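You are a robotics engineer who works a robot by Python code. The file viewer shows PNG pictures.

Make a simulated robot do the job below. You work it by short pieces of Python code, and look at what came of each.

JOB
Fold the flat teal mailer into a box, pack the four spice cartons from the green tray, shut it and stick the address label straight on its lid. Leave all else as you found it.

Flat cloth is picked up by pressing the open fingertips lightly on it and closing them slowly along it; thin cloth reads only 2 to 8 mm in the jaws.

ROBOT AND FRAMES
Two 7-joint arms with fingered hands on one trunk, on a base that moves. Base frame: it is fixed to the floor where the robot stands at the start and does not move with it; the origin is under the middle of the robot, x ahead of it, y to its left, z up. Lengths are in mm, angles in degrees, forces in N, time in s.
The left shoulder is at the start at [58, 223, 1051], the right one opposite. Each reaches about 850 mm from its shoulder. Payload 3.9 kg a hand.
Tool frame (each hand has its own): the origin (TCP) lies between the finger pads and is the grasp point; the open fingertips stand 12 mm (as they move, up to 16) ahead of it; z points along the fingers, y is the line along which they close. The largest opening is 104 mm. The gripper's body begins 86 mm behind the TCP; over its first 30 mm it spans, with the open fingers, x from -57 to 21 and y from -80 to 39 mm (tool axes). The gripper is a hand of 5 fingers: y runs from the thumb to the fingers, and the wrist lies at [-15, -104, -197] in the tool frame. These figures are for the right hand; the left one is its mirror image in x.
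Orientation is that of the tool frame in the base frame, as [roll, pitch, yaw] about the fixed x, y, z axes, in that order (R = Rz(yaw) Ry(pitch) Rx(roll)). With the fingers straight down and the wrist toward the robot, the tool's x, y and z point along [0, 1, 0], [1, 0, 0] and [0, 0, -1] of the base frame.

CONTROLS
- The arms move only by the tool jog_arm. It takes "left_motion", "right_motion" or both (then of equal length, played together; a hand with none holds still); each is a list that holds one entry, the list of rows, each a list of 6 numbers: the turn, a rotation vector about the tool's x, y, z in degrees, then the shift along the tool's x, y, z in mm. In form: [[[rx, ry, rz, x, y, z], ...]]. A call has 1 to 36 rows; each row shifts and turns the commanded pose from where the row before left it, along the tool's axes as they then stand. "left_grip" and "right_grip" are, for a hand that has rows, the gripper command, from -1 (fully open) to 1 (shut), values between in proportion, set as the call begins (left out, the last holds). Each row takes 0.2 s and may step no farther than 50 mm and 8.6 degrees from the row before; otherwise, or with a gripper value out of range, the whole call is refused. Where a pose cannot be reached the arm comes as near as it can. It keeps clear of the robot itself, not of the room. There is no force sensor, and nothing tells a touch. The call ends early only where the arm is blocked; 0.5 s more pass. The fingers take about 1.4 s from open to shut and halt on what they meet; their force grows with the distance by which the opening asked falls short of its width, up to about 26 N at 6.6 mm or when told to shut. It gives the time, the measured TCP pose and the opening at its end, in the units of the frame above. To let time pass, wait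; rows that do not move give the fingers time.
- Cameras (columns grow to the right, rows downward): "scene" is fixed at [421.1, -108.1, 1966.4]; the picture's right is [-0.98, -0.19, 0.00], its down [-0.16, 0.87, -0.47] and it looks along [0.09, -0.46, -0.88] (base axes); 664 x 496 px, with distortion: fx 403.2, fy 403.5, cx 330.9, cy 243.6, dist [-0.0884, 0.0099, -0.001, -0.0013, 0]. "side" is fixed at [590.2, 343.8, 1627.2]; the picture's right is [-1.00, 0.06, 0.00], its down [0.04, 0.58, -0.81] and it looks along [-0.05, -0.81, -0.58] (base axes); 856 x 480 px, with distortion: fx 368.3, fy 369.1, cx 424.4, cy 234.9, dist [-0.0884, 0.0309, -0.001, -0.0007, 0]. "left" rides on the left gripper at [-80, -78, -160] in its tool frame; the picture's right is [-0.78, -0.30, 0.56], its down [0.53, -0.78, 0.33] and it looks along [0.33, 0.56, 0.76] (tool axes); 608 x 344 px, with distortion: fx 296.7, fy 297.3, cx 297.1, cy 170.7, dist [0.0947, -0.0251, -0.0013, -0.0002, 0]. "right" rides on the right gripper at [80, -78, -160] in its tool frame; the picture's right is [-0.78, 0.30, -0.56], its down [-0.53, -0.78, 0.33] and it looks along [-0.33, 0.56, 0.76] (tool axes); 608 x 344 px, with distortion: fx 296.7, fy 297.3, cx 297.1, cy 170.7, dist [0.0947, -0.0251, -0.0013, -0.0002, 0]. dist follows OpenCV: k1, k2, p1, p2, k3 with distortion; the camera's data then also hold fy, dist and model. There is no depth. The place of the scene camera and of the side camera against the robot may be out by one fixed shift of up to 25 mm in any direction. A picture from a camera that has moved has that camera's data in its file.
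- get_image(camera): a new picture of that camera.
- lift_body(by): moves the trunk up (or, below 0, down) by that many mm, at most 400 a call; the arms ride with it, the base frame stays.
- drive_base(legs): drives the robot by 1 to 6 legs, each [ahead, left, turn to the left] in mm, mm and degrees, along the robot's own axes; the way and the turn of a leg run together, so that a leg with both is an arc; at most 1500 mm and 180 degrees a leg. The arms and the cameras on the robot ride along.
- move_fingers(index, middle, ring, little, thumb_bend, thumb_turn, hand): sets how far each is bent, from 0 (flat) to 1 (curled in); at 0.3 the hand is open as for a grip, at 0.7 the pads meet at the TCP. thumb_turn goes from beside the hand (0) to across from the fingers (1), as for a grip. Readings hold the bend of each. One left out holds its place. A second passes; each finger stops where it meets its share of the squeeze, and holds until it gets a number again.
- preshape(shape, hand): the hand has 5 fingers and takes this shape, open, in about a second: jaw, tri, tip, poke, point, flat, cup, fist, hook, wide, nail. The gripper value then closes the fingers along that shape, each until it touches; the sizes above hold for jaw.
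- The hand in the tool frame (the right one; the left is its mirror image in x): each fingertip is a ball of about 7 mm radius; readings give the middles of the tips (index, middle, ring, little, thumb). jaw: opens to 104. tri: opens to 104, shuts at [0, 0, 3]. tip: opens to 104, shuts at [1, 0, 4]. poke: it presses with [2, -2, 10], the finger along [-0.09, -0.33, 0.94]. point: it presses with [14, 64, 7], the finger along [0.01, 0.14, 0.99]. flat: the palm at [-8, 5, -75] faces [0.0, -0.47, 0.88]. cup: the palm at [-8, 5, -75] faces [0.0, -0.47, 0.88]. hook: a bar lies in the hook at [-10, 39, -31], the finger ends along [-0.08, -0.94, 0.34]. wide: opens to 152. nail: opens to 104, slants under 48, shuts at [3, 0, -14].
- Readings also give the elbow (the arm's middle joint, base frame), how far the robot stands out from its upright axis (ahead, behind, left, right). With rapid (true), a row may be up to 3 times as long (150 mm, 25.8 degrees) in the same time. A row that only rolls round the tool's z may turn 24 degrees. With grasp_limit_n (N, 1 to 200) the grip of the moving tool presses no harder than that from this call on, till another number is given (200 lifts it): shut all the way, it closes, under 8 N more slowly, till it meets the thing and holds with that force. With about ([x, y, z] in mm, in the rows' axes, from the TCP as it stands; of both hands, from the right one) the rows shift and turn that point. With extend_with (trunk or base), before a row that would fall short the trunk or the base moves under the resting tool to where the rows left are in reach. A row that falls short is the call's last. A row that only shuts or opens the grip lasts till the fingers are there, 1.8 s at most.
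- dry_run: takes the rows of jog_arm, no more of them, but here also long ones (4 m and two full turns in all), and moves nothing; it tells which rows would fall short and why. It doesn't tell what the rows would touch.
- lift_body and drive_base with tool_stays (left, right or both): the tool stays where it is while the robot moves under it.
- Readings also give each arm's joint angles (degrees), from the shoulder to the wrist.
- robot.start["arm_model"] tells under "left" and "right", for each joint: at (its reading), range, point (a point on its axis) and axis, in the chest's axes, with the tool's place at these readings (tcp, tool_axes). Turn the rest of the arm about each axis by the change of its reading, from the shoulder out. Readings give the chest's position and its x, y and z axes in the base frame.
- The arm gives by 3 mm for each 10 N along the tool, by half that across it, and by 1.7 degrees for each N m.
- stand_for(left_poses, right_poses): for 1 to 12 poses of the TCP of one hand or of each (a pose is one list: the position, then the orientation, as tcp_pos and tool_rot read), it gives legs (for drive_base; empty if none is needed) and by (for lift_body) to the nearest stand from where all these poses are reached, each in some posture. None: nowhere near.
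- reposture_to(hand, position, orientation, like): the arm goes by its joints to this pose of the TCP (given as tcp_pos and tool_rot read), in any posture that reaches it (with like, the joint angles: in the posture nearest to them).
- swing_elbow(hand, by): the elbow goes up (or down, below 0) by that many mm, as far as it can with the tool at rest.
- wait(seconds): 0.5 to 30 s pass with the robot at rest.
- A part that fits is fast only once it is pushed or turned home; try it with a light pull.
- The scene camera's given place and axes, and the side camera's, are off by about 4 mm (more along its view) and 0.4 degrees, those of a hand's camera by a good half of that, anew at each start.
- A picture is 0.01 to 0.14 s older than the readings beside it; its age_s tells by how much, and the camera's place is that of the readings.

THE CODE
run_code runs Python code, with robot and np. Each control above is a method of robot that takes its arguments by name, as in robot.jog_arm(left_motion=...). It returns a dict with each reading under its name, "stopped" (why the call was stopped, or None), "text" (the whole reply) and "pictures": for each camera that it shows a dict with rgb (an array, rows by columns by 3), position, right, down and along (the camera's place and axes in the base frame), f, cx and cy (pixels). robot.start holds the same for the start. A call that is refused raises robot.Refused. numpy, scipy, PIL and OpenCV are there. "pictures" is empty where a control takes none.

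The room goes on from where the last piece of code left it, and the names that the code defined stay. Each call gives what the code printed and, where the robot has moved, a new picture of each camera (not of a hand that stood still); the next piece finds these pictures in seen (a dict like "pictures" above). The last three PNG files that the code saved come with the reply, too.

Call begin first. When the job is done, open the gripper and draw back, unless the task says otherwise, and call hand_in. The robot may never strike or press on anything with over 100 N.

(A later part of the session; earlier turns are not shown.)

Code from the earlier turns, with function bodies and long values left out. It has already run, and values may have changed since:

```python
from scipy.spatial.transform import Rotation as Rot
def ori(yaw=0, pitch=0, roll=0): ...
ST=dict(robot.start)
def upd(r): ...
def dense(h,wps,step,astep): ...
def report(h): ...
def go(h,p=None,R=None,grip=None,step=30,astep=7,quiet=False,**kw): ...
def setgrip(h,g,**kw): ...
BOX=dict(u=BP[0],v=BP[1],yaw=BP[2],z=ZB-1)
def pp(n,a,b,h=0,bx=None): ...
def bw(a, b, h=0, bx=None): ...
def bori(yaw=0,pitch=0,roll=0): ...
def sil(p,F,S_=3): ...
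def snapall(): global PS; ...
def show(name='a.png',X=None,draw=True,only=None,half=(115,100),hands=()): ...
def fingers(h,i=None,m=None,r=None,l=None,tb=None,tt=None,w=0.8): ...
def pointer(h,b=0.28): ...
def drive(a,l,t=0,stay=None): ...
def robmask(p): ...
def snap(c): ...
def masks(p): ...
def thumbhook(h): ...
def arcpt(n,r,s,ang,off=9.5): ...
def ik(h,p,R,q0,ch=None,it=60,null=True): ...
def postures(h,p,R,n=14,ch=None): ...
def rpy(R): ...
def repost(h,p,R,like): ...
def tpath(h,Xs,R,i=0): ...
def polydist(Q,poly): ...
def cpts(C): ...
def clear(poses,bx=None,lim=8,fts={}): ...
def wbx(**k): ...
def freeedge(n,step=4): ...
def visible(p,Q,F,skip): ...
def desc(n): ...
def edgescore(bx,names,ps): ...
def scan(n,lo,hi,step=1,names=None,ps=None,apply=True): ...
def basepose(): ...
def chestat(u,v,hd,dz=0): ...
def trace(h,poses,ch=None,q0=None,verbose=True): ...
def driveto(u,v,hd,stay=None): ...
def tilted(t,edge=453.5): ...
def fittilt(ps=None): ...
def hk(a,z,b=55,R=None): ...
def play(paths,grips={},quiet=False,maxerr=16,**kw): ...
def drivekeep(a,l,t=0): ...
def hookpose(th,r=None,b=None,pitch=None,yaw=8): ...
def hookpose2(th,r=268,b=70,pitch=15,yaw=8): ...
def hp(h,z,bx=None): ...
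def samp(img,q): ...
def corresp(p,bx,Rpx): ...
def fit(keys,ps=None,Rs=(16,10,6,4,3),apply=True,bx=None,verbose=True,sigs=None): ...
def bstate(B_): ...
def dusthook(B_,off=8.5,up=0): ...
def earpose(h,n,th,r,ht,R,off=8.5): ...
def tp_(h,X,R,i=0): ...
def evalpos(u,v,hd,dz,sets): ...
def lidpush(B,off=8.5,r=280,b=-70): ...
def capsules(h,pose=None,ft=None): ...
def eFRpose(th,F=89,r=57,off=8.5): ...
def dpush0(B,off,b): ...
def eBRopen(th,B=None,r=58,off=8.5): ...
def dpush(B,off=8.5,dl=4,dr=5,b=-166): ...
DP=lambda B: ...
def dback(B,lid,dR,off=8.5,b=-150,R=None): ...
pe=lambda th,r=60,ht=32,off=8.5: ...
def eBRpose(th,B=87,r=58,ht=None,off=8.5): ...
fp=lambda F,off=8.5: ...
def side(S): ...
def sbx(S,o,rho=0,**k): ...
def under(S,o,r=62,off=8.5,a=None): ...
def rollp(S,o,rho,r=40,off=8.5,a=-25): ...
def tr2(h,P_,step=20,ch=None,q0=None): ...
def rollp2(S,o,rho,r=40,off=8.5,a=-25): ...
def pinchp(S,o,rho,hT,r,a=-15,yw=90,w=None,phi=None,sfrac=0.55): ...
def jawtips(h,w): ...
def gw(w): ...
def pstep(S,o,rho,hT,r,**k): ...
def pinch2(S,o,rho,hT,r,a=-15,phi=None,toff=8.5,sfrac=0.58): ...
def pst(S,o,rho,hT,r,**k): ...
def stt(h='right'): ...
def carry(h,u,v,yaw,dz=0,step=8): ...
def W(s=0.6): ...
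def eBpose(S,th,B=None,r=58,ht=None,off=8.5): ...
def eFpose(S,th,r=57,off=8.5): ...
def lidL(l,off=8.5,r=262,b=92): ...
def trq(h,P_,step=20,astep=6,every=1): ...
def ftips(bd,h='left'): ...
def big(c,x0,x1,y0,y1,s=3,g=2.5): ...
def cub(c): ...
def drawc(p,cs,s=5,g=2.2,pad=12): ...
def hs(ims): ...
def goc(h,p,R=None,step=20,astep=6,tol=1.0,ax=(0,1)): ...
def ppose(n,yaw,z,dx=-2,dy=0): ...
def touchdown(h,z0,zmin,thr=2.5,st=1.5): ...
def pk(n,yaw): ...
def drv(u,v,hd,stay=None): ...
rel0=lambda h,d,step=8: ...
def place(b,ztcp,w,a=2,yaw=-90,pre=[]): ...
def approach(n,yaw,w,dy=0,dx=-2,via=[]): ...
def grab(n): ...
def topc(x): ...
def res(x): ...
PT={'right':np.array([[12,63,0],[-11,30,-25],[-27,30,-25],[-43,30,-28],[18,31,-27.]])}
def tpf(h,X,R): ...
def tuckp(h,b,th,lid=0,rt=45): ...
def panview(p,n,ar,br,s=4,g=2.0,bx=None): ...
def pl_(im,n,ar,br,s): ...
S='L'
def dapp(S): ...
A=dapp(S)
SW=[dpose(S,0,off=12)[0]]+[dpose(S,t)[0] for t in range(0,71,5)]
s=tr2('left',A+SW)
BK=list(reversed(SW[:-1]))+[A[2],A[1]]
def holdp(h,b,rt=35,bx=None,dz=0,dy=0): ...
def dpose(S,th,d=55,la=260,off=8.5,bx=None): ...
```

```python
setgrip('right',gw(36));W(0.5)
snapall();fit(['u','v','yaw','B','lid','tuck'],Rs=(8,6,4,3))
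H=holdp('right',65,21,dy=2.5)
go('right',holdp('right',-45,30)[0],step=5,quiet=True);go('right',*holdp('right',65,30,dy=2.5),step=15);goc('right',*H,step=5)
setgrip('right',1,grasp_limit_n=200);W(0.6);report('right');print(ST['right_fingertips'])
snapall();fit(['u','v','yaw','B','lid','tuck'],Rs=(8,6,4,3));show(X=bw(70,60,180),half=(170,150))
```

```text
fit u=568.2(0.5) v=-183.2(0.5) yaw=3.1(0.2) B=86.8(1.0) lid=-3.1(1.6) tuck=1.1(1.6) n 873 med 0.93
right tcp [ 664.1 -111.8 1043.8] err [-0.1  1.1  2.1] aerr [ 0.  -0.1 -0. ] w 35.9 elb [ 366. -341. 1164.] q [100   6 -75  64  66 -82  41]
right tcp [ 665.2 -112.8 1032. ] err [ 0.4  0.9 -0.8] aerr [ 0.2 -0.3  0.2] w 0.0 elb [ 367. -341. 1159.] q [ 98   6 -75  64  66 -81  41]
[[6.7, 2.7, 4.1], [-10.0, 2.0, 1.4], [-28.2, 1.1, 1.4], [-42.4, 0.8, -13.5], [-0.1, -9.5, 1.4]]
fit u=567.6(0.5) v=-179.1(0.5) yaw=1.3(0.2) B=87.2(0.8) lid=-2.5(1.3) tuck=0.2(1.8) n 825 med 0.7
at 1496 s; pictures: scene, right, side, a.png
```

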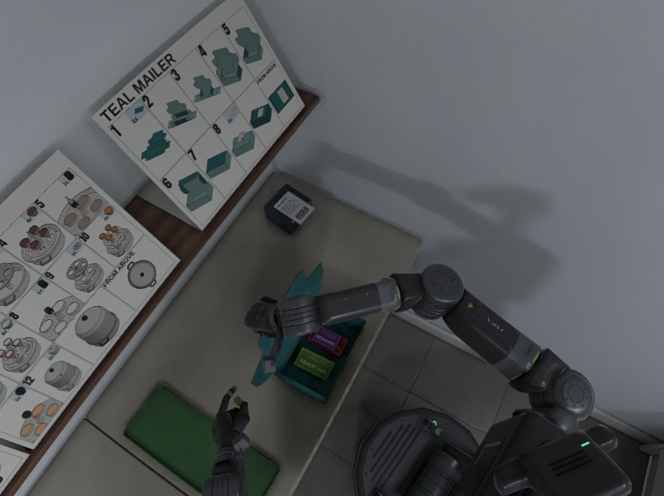

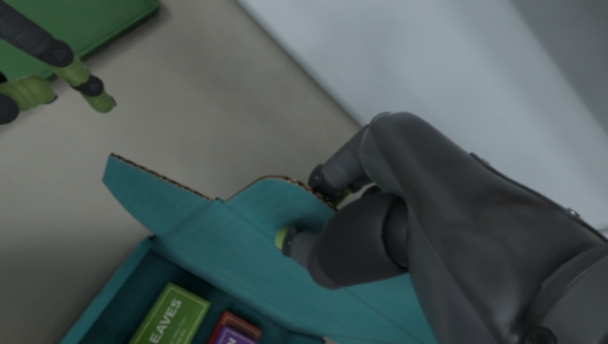

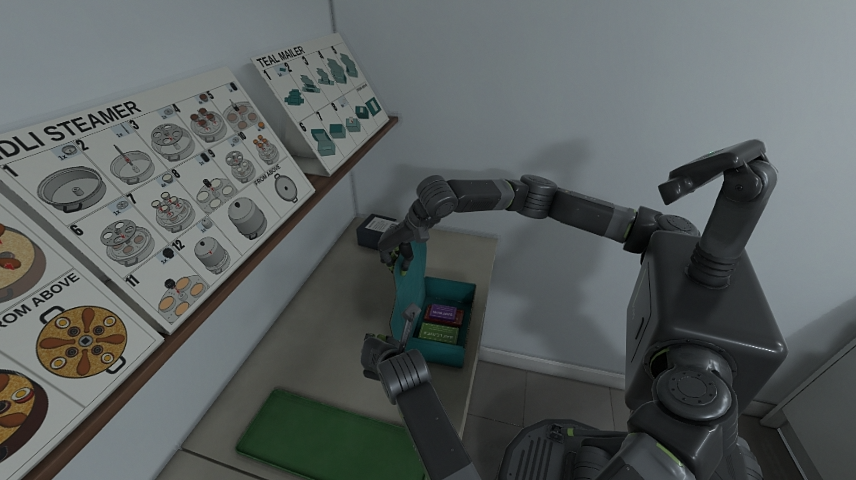

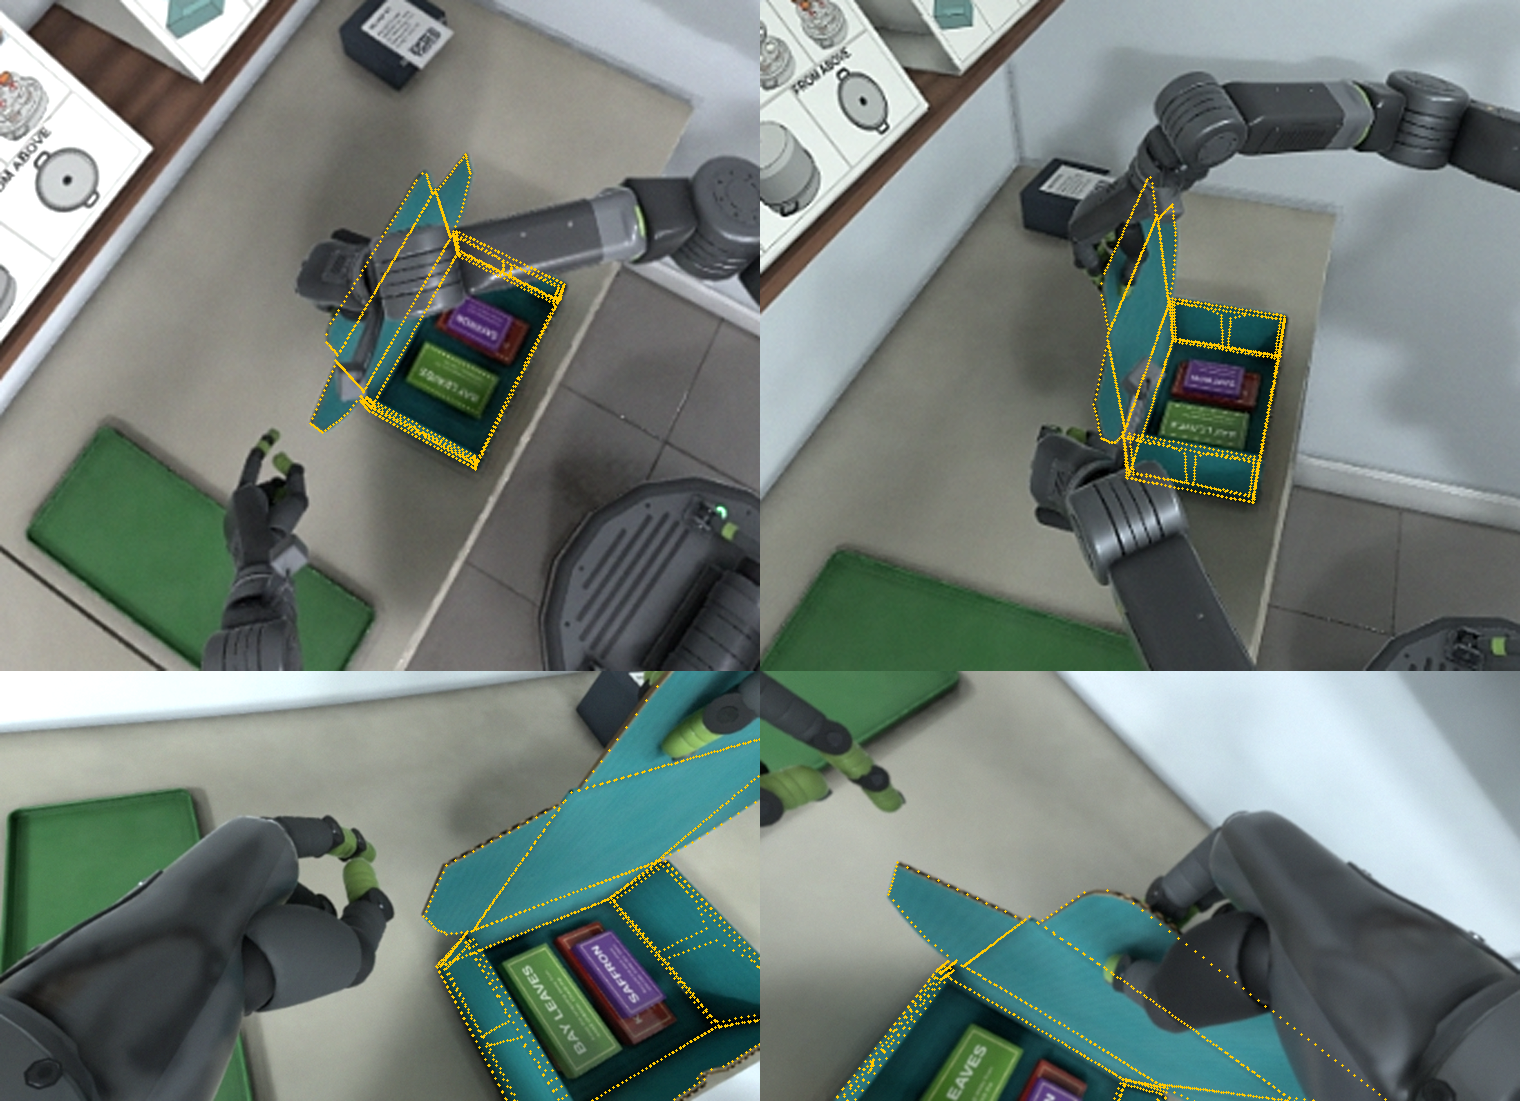

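```python
def dapp(S): return [dpose(S,0,d=130,la=262,off=20)[0],dpose(S,0,d=95,off=18)[0],dpose(S,0,d=55,off=15)[0]]
A=dapp('L');SW=[dpose('L',0,off=11)[0]]+[dpose('L',t)[0] for t in range(0,46,5)]
s=tr2('left',A[1:]+SW);print(s);assert 'err 0' in s
play({'left':dense('left',A[1:],10,6)})
play({'left':SW});BOX['dL']=35
snapall();fit(['u','v','yaw','lid','dL'],Rs=(14,10,6,4,3));show(X=bw(70,80,170),half=(150,130))
```

```text
end [ 68.  56. -59. 118.  67. -60.  80.] minm 25 maxdq 7 err 0 elbv 396..423
left tcp [604.7   1.7 962.9] err [-1.  -1.2  0.3] aerr [ 0.2  0.1 -0.3] w 0.1 elb [ 352.  399. 1055.] q [ 70  56 -63 109  71 -50  74]
left tcp [558.2  -6.5 970. ] err [-0.4  0.1  0. ] aerr [ 0.1 -0.1  0.4] w 0.1 elb [ 349.  401. 1068.] q [ 73  57 -65 118  68 -57  82]
fit u=559.3(0.5) v=-185.2(0.5) yaw=4.5(0.3) lid=-6.0(0.4) dL=34.1(1.6) n 688 med 0.99
at 1501 s; pictures: scene, left, side, a.png
```

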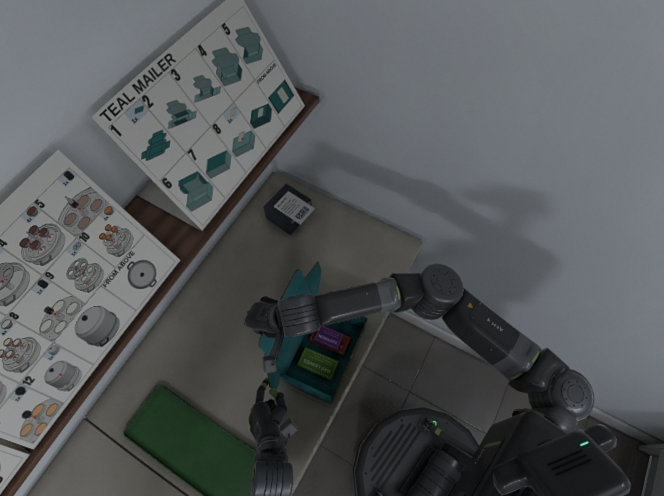

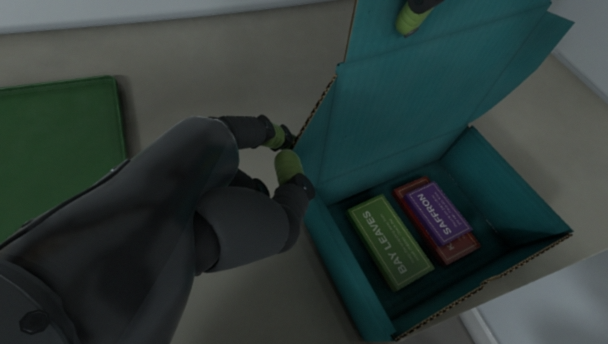

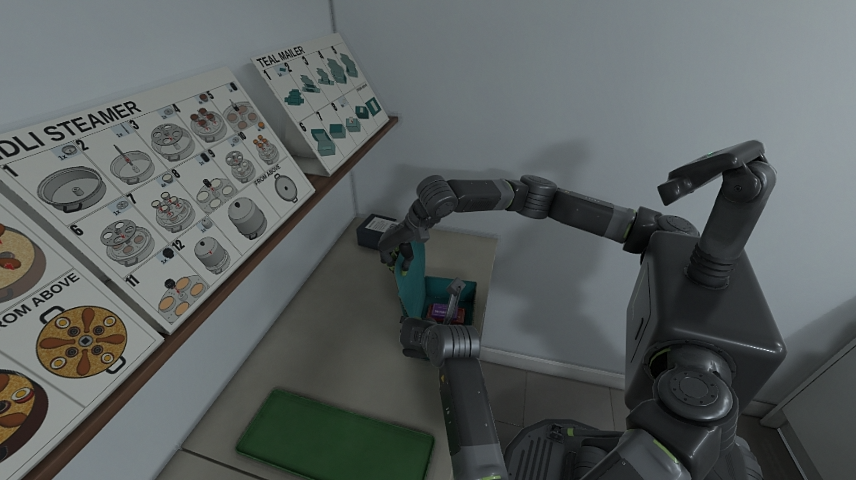

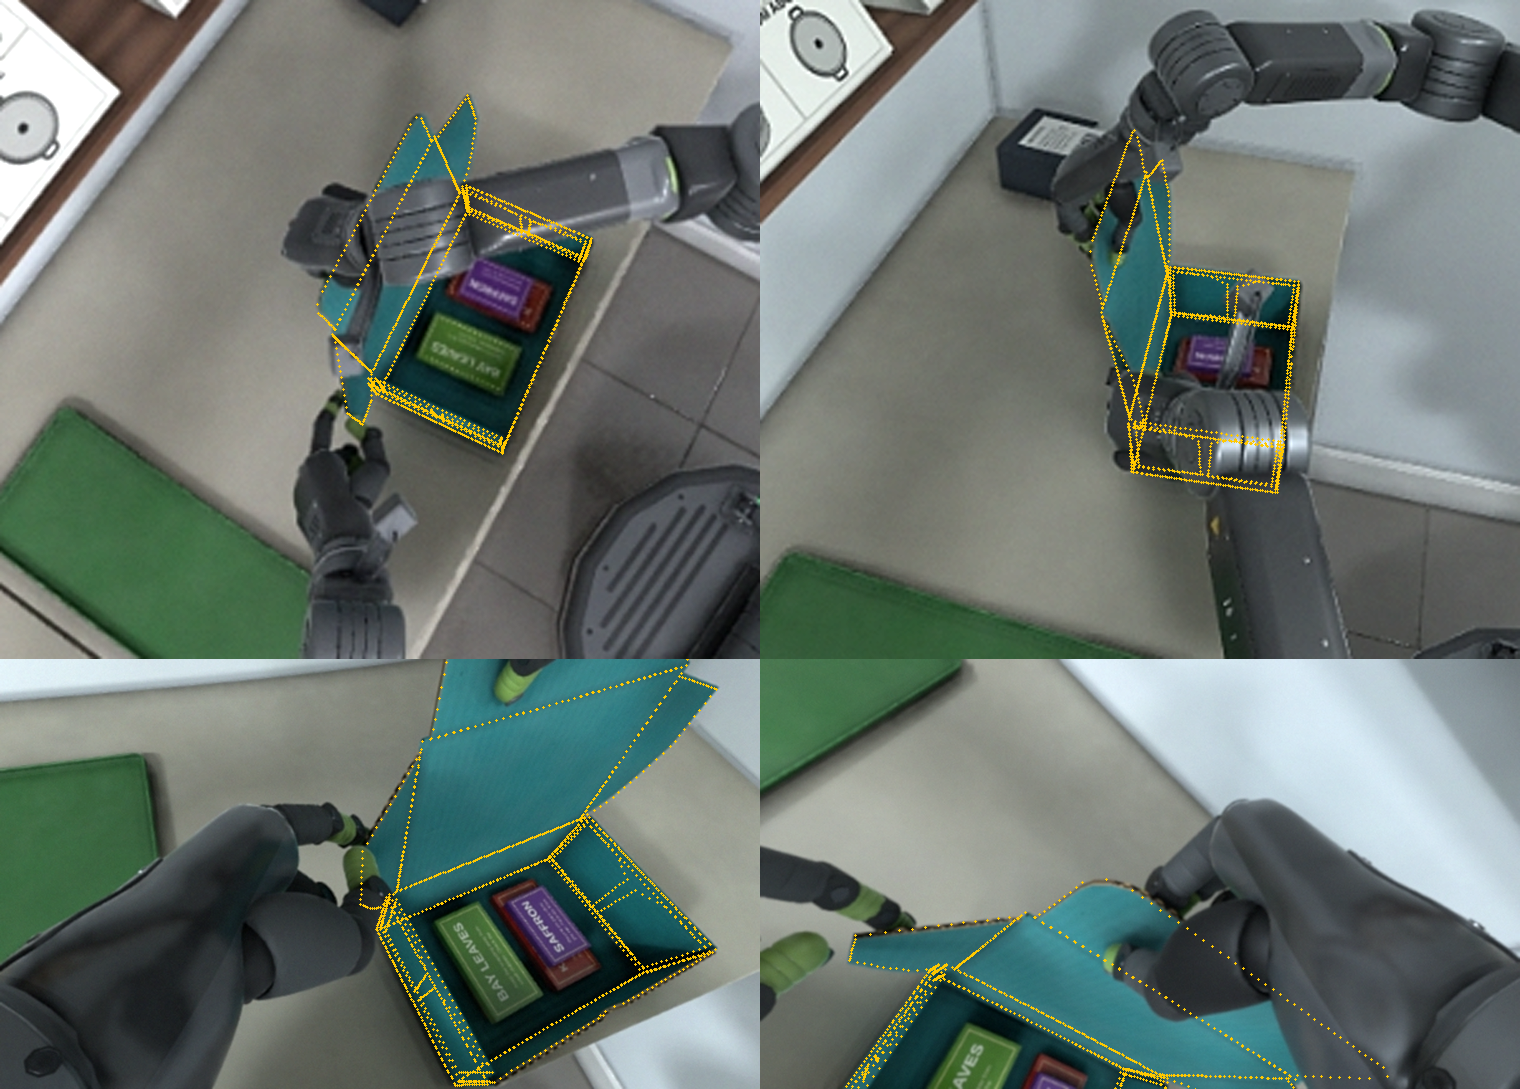

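```python
def sweepd(S,t0,t1,st=5):
    h,sg=side(S);n=int(np.ceil(abs(t1-t0)/st))
    P_=[dpose(S,t)[0] for t in np.linspace(t0,t1,n+1)[1:]]
    play({h:dense(h,P_,6,4)});BOX['d'+S]=t1-5
    snapall();fit(['u','v','yaw','lid','d'+S],Rs=(12,8,6,4,3))
sweepd('L',35,70)
if abs(BOX['dL']-65)<12: sweepd('L',BOX['dL'],95)
show(X=bw(70,80,170),half=(150,130))
```

```text
left tcp [533.7 -34.6 974.2] err [ 0.8 -0.9  1.4] aerr [ 0.  -0.1  0.1] w 96.1 elb [ 374.  380. 1067.] q [ 75  52 -66 125  57 -68  96]
fit u=562.8(0.5) v=-188.8(0.8) yaw=4.6(0.2) lid=-5.4(0.4) dL=71.6(1.8) n 598 med 0.85
left tcp [529.4 -64.9 972.6] err [-0.6 -2.6  0.2] aerr [-0.1  0.2  0.3] w 0.0 elb [ 399.  342. 1064.] q [ 78  44 -68 124  52 -77 101]
fit u=568.3(0.4) v=-186.3(0.6) yaw=4.2(0.2) lid=-3.3(0.3) dL=99.6(3.5) n 657 med 0.78
at 1505 s; pictures: scene, left, side, a.png
```

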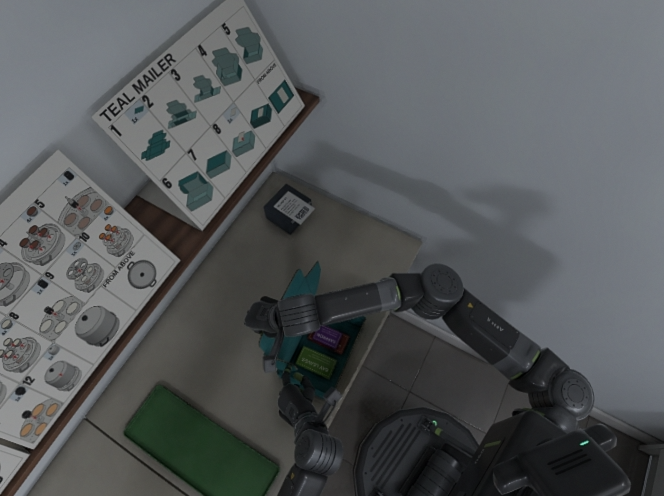

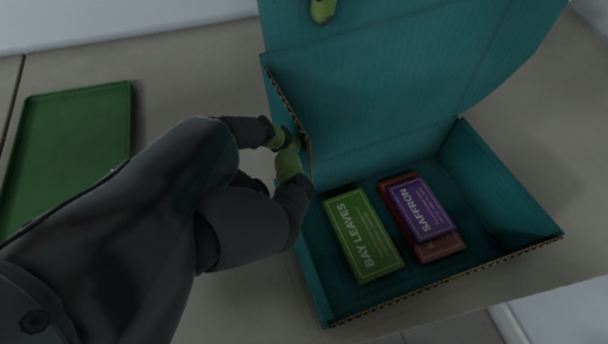

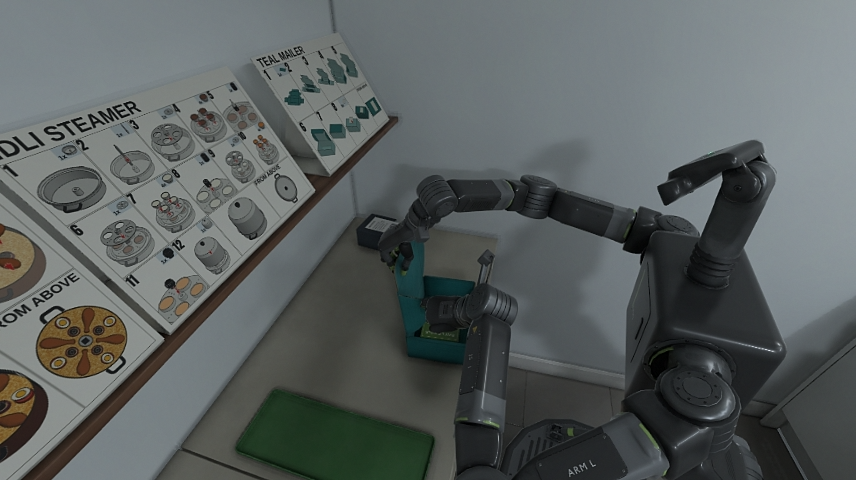

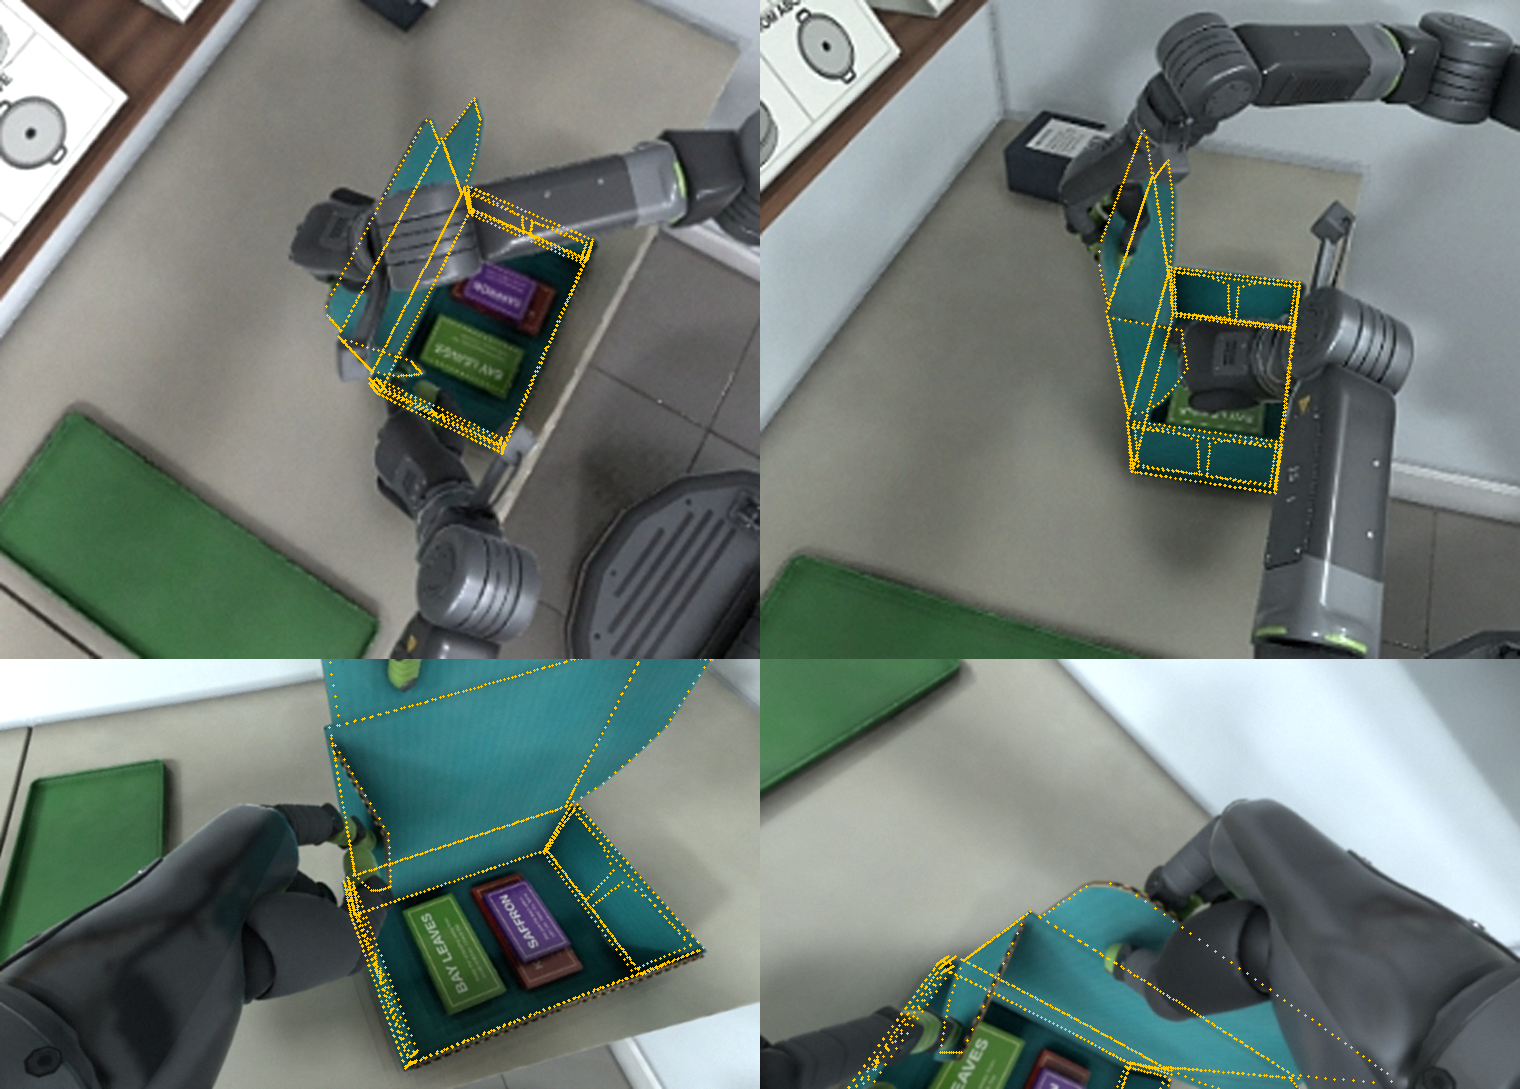

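```python
P_=[dpose('L',t,off=o)[0] for t,o in [(92,9),(84,9),(76,10),(68,12),(60,15),(55,22)]]
play({'left':dense('left',P_,8,4)})
rel0('left',[-10,50,15],15);BOX['dL']=68
snapall();fit(['u','v','yaw','lid','dL'],Rs=(12,8,6,4,3));show(X=bw(70,80,170),half=(150,130))
```

```text
left tcp [551.8 -10.6 971.5] err [-0.2 -0.2  1.5] aerr [ 0.1 -0.2  0.1] w 0.0 elb [ 355.  399. 1067.] q [ 73  56 -65 121  62 -62  89]
left tcp [542.2  39.9 986.1] err [0.2 0.2 1.1] aerr [ 0.1 -0.2  0.2] w 0.0 elb [ 316.  435. 1085.] q [ 73  66 -62 124  70 -59  82]
fit u=568.9(0.6) v=-180.5(0.5) yaw=1.4(0.2) lid=-2.2(0.3) dL=64.9(1.3) n 781 med 0.91
at 1509 s; pictures: scene, left, side, a.png
```

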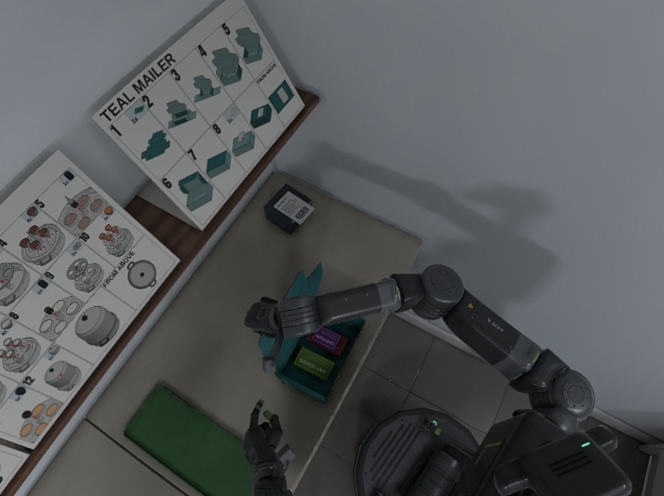

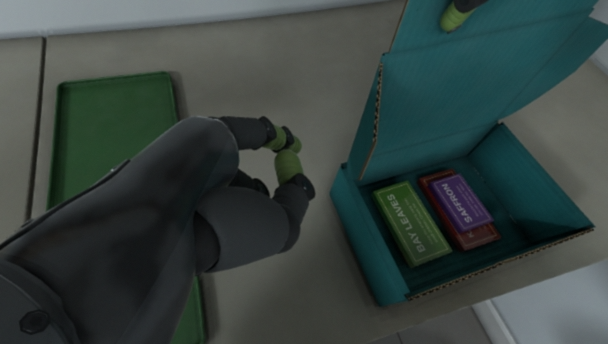

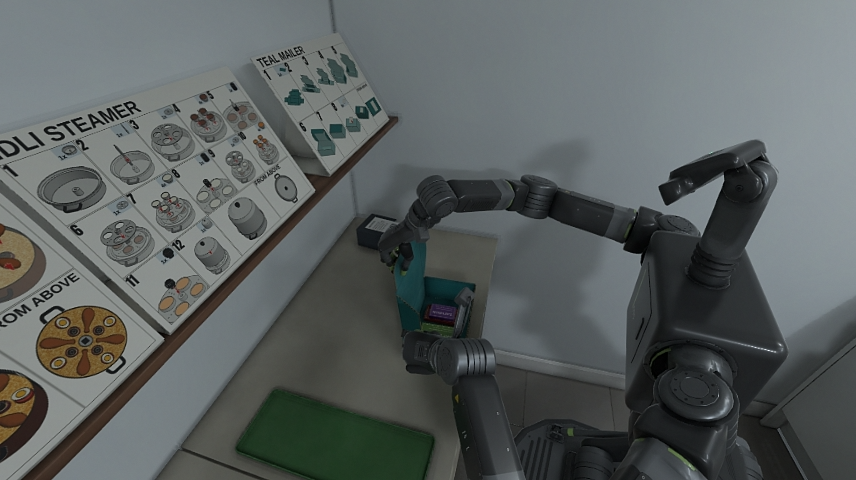

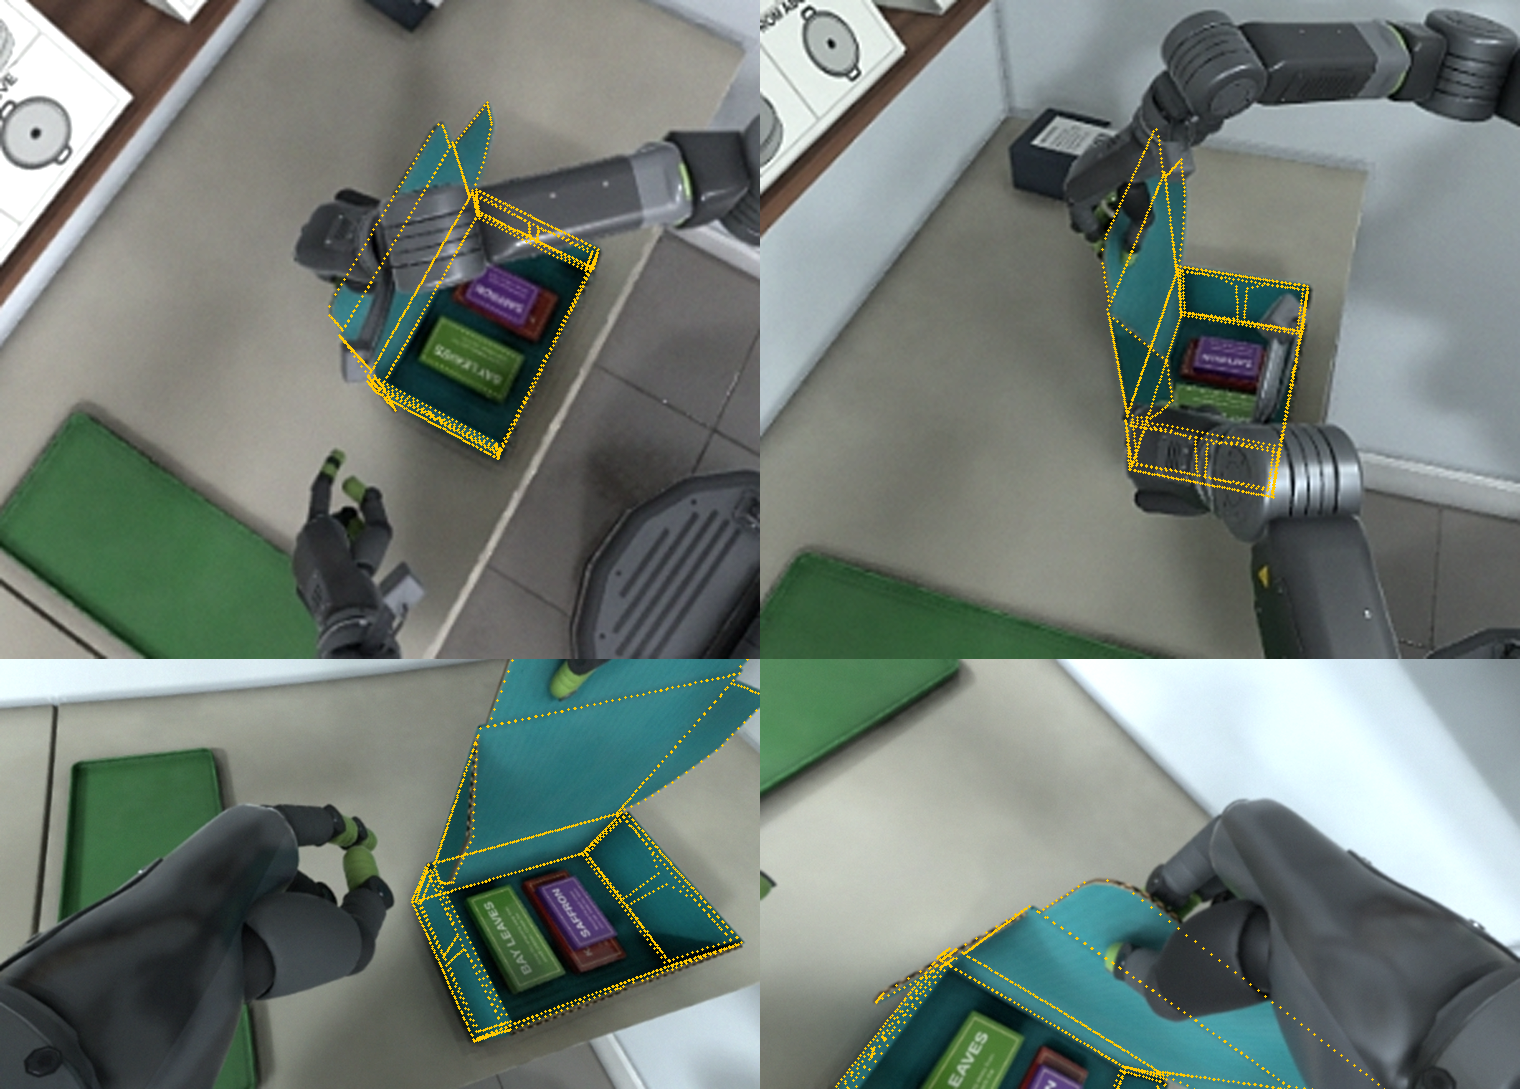

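```python
setgrip('right',gw(36));W(0.4)
Hup=holdp('right',65,21,dz=72,dy=2.5);go('right',*Hup,step=15)
A=dapp('R')
P_=[holdp('right',-90,21,dz=80),(A[0][0]+[-30,0,90],A[0][1])];s=tr2('right',P_+A);print(s)
for q in dense('right',P_,25,15): print(clear({'right':q},BOX,12),end='|')
snapall();fit(['u','v','yaw','B','lid','tuck','dL'],Rs=(8,6,4,3))
H=holdp('left',-65,21,dy=-3.5);Hup=holdp('left',-65,21,dz=72,dy=-3.5)
PL=[(np.array([600,20,1100.]),ori(-5,0,-5)),holdp('left',60,21,dz=80),Hup,H];print(tr2('left',PL))
for u,v,hd in [(60,-40,-10),(80,-70,-12),(90,-60,-15)]: evalpos(u,v,hd,0,{'HL':('left',[Hup,H]),'dR':('right',dapp('R')+[dpose('R',t)[0] for t in range(0,101,20)]),'tL':('left',[tuckp('left',0,t,-t*0.15) for t in range(0,101,10)]),'tR':('right',[tuckp('right',0,t,-t*0.15) for t in range(0,101,10)])})
```

```text
right tcp [ 666.9 -113.6 1105.9] err [-1.2 -0.6  1. ] aerr [0.2 0.1 0. ] w 35.1 elb [ 364. -321. 1201.] q [107   3 -73  56  70 -86  38]
end [ 68.  40. -40.  65.  97. -74.  12.] minm 29 maxdq 8 err 0 elbv -528..-335
|||||||||||||||fit u=569.0(0.6) v=-180.5(0.5) yaw=1.2(0.2) B=86.5(1.2) lid=-0.5(2.0) tuck=-0.7(2.0) dL=63.5(1.3) n 843 med 0.89
end [105. -14. -85.  37.  67. -83.  58.] minm 0 maxdq 18 err 28 elbv -16..425
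(60, -40, -10, 0)  HL:e30 m0 ev25| dR:e0 m33 ev-551| tL:e0 m17 ev134| tR:e0 m31 ev-458|
(80, -70, -12, 0)  HL:e0 m18 ev53| dR:e0 m36 ev-579| tL:e0 m10 ev134| tR:e0 m30 ev-472|
(90, -60, -15, 0)  HL:e0 m22 ev61| dR:e0 m35 ev-570| tL:e0 m6 ev135| tR:e0 m30 ev-468|
at 1513 s; pictures: scene, right, side
```

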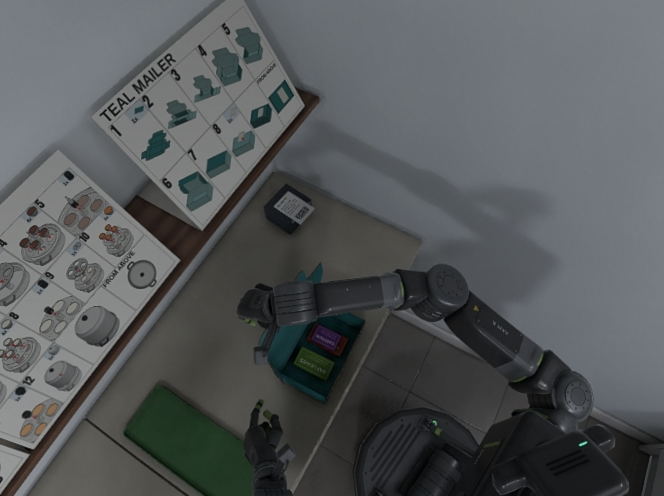

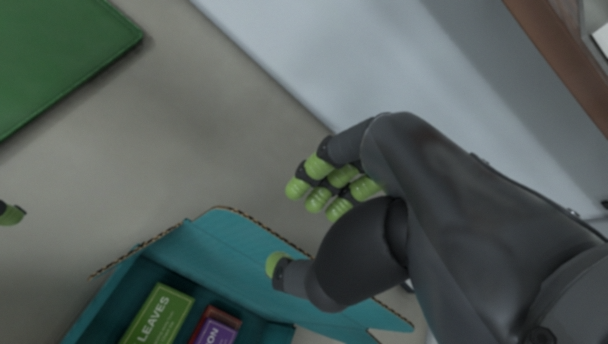

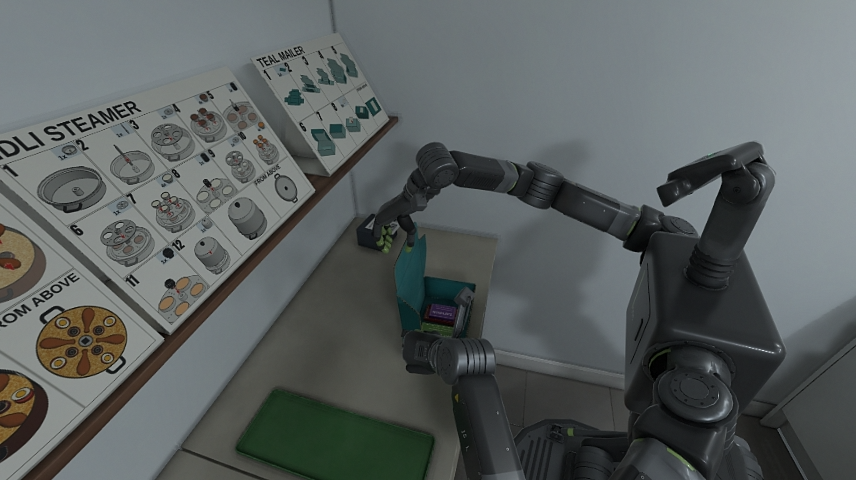

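```python
A=dapp('R')
P_=[holdp('right',-90,21,dz=80),(A[0][0]+[-40,0,60],A[0][1])];s=tr2('right',P_);print(s);assert 'err 0' in s
play({'right':dense('right',P_,20,6)})
upd(robot.preshape(shape='point',hand='right'));W(1.0);PT['right']=np.array(ST['right_fingertips']);print(PT['right'].tolist())
upd(robot.preshape(shape='jaw',hand='left'));setgrip('left',gw(36),grasp_limit_n=200)
go('left',np.array([600,30,1090.]),ori(-5,0,-10),step=20)
drv(82,-52,-15,'both');report('left');report('right')
def holdr(h,b,rt=21,dz=0,dy=0,roll=0):
    p,R=holdp(h,b,rt,dz=dz,dy=dy);R2=R@Rot.from_rotvec([0,np.radians(roll),0]).as_matrix();return (p+R@[0,0,3]-R2@[0,0,3],R2)
print(holdr('left',0,roll=-12)[1][:,2])
PL=[holdr('left',50,dz=76,dy=-3.5,roll=-8),holdr('left',40,dz=10,dy=-3.5,roll=-8),holdr('left',-62,dz=8,dy=-3.5,roll=-8),holdr('left',-62,dy=-3.5,roll=-8)];print(tr2('left',PL))
for q in dense('left',PL,25,15): print(clear({'left':q,'right':None},BOX,8),end='|')
```

```text
end [ 76.  49. -44.  61. 105. -82.   8.] minm 29 maxdq 8 err 0 elbv -536..-335
right tcp [ 581.  -434.4 1024.5] err [ 0.8  1.2 -0.2] aerr [ 0.3 -0.1  0.1] w 35.1 elb [ 221. -544. 1078.] q [ 78  50 -49  61 109 -80   7]
[[13.9, 62.9, 0.1], [-9.5, -6.5, -58.2], [-25.5, -10.4, -62.1], [-37.2, -9.9, -66.9], [18.3, 30.3, -27.1]]
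left tcp [ 600.6   28.3 1089.4] err [ 0.6 -1.7 -0.6] aerr [ 0.3  0.3 -0.1] w 36.7 elb [ 403.  344. 1153.] q [ 98  45 -66 106  70 -91  65]
drive None [ 79.2 -56.  -14.9]
left tcp [ 600.6   30.8 1087.4] err [0. 0. 0.] aerr [0. 0. 0.] w 36.7 elb [ 429.  351. 1148.] q [ 97  55 -63 115  72 -94  68]
right tcp [ 579.8 -433.  1024.2] err [0. 0. 0.] aerr [0. 0. 0.] w 96.0 elb [ 219. -553. 1072.] q [ 78  46 -50  65 108 -79  10]
[-0.1 -0.2 -1. ]
end [106.   7. -88.  67.  70. -81.  77.] minm 29 maxdq 20 err 0 elbv 89..347
HANDS f0-f0:403|HANDS f0-f0:381|HANDS f0-f0:359|HANDS f0-f0:338|HANDS f0-f0:317|HANDS f0-f0:297|HANDS f0-f0:278|HANDS f0-f0:269|HANDS f0-f0:262|HANDS f0-f0:257|HANDS f0-f0:237|HANDS f0-f0:217|HANDS f0-f0:197|HANDS th-f0:177|HANDS th-f0:157|HANDS th-f0:156|
at 1528 s; pictures: scene, right, left, side
```

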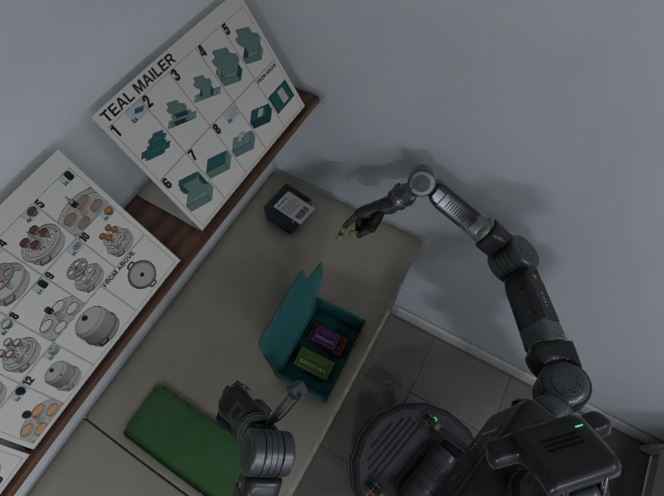

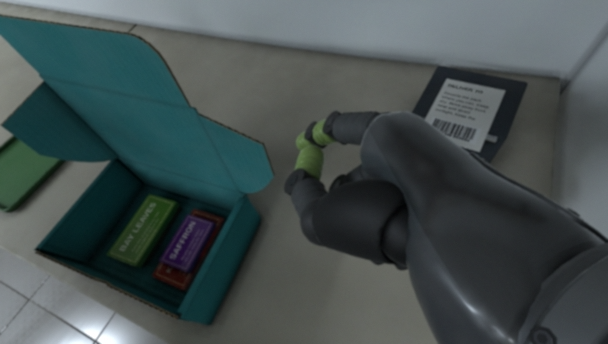

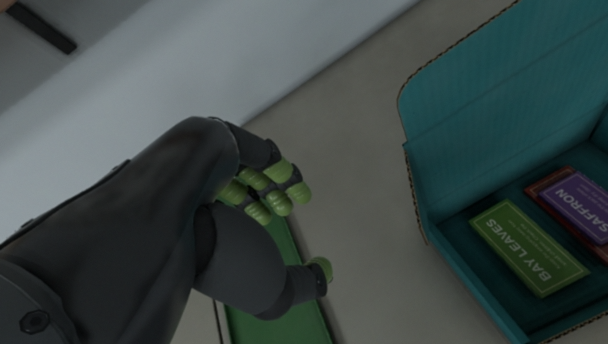

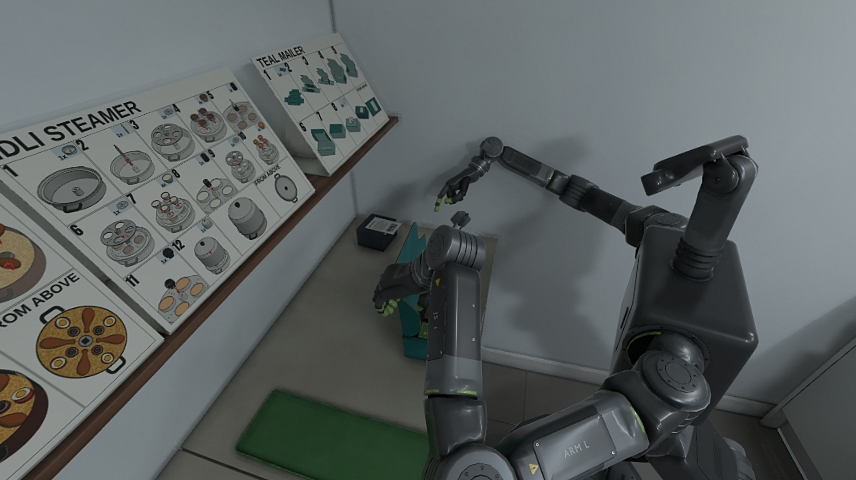

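```python
snapall();fit(['u','v','yaw','B','lid','tuck','dL','dR'],Rs=(8,6,4,3))
rel0('left',[0,0,20],10)
PL=[holdr('left',50,dz=76,dy=-3.5,roll=-8),holdr('left',40,dz=10,dy=-3.5,roll=-8),holdr('left',-62,dz=8,dy=-3.5,roll=-8),holdr('left',-62,dy=-3.5,roll=-8)]
play({'left':dense('left',PL[:1],20,6)});play({'left':dense('left',PL[1:3],12,6)});goc('left',*PL[3],step=5)
setgrip('left',1,grasp_limit_n=200);W(0.6);report('left')
snapall();fit(['u','v','yaw','lid','tuck','dR'],Rs=(10,8,6,4,3))
A=dapp('R');SW=[dpose('R',0,off=11)[0]]+[dpose('R',t)[0] for t in range(0,46,5)]
s=tr2('right',A+SW);print(s);assert 'err 0' in s
play({'right':dense('right',A,12,6)})
snapall();show(X=bw(70,-80,170),half=(150,130))
```

```text
fit u=568.3(0.6) v=-181.6(0.5) yaw=1.7(0.3) B=86.1(1.2) lid=-0.7(1.8) tuck=-0.4(1.8) dL=64.1(1.5) dR=2.5(2.0) n 828 med 0.79
left tcp [ 600.    31.4 1108.5] err [-0.6  0.5  1.1] aerr [ 0.   0.1 -0. ] w 36.7 elb [ 430.  345. 1154.] q [ 99  54 -62 113  74 -96  67]
left tcp [ 667.7 -130.4 1110.3] err [-1.  -2.2  1.5] aerr [ 0.2 -0.1  0.1] w 36.7 elb [ 487.  175. 1185.] q [103  22 -70  79  66 -96  68]
left tcp [ 665.8 -243.  1042.2] err [-0.3 -2.6  1.1] aerr [ 0.2 -0.1  0.1] w 36.7 elb [ 486.   80. 1161.] q [ 98   5 -74  66  58 -90  72]
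left tcp [ 665.1 -241.2 1035.5] err [-0.3 -0.8  2.4] aerr [-0.  -0.1  0. ] w 0.1 elb [ 484.   87. 1158.] q [ 99   6 -76  66  59 -89  73]
fit u=564.6(0.5) v=-185.9(0.4) yaw=3.8(0.3) lid=0.0(0.4) tuck=-2.4(1.5) dR=1.9(1.5) n 702 med 0.64
end [ 70.  44. -49.  79.  99. -74.  17.] minm 32 maxdq 7 err 0 elbv -546..-508
right tcp [ 617.5 -363.4  964.1] err [-0.3  0.5  0.9] aerr [ 0.  0. -0.] w 96.0 elb [ 253. -522. 1047.] q [ 74  37 -52  64 104 -72  10]
at 1542 s; pictures: scene, right, left, side, a.png
```

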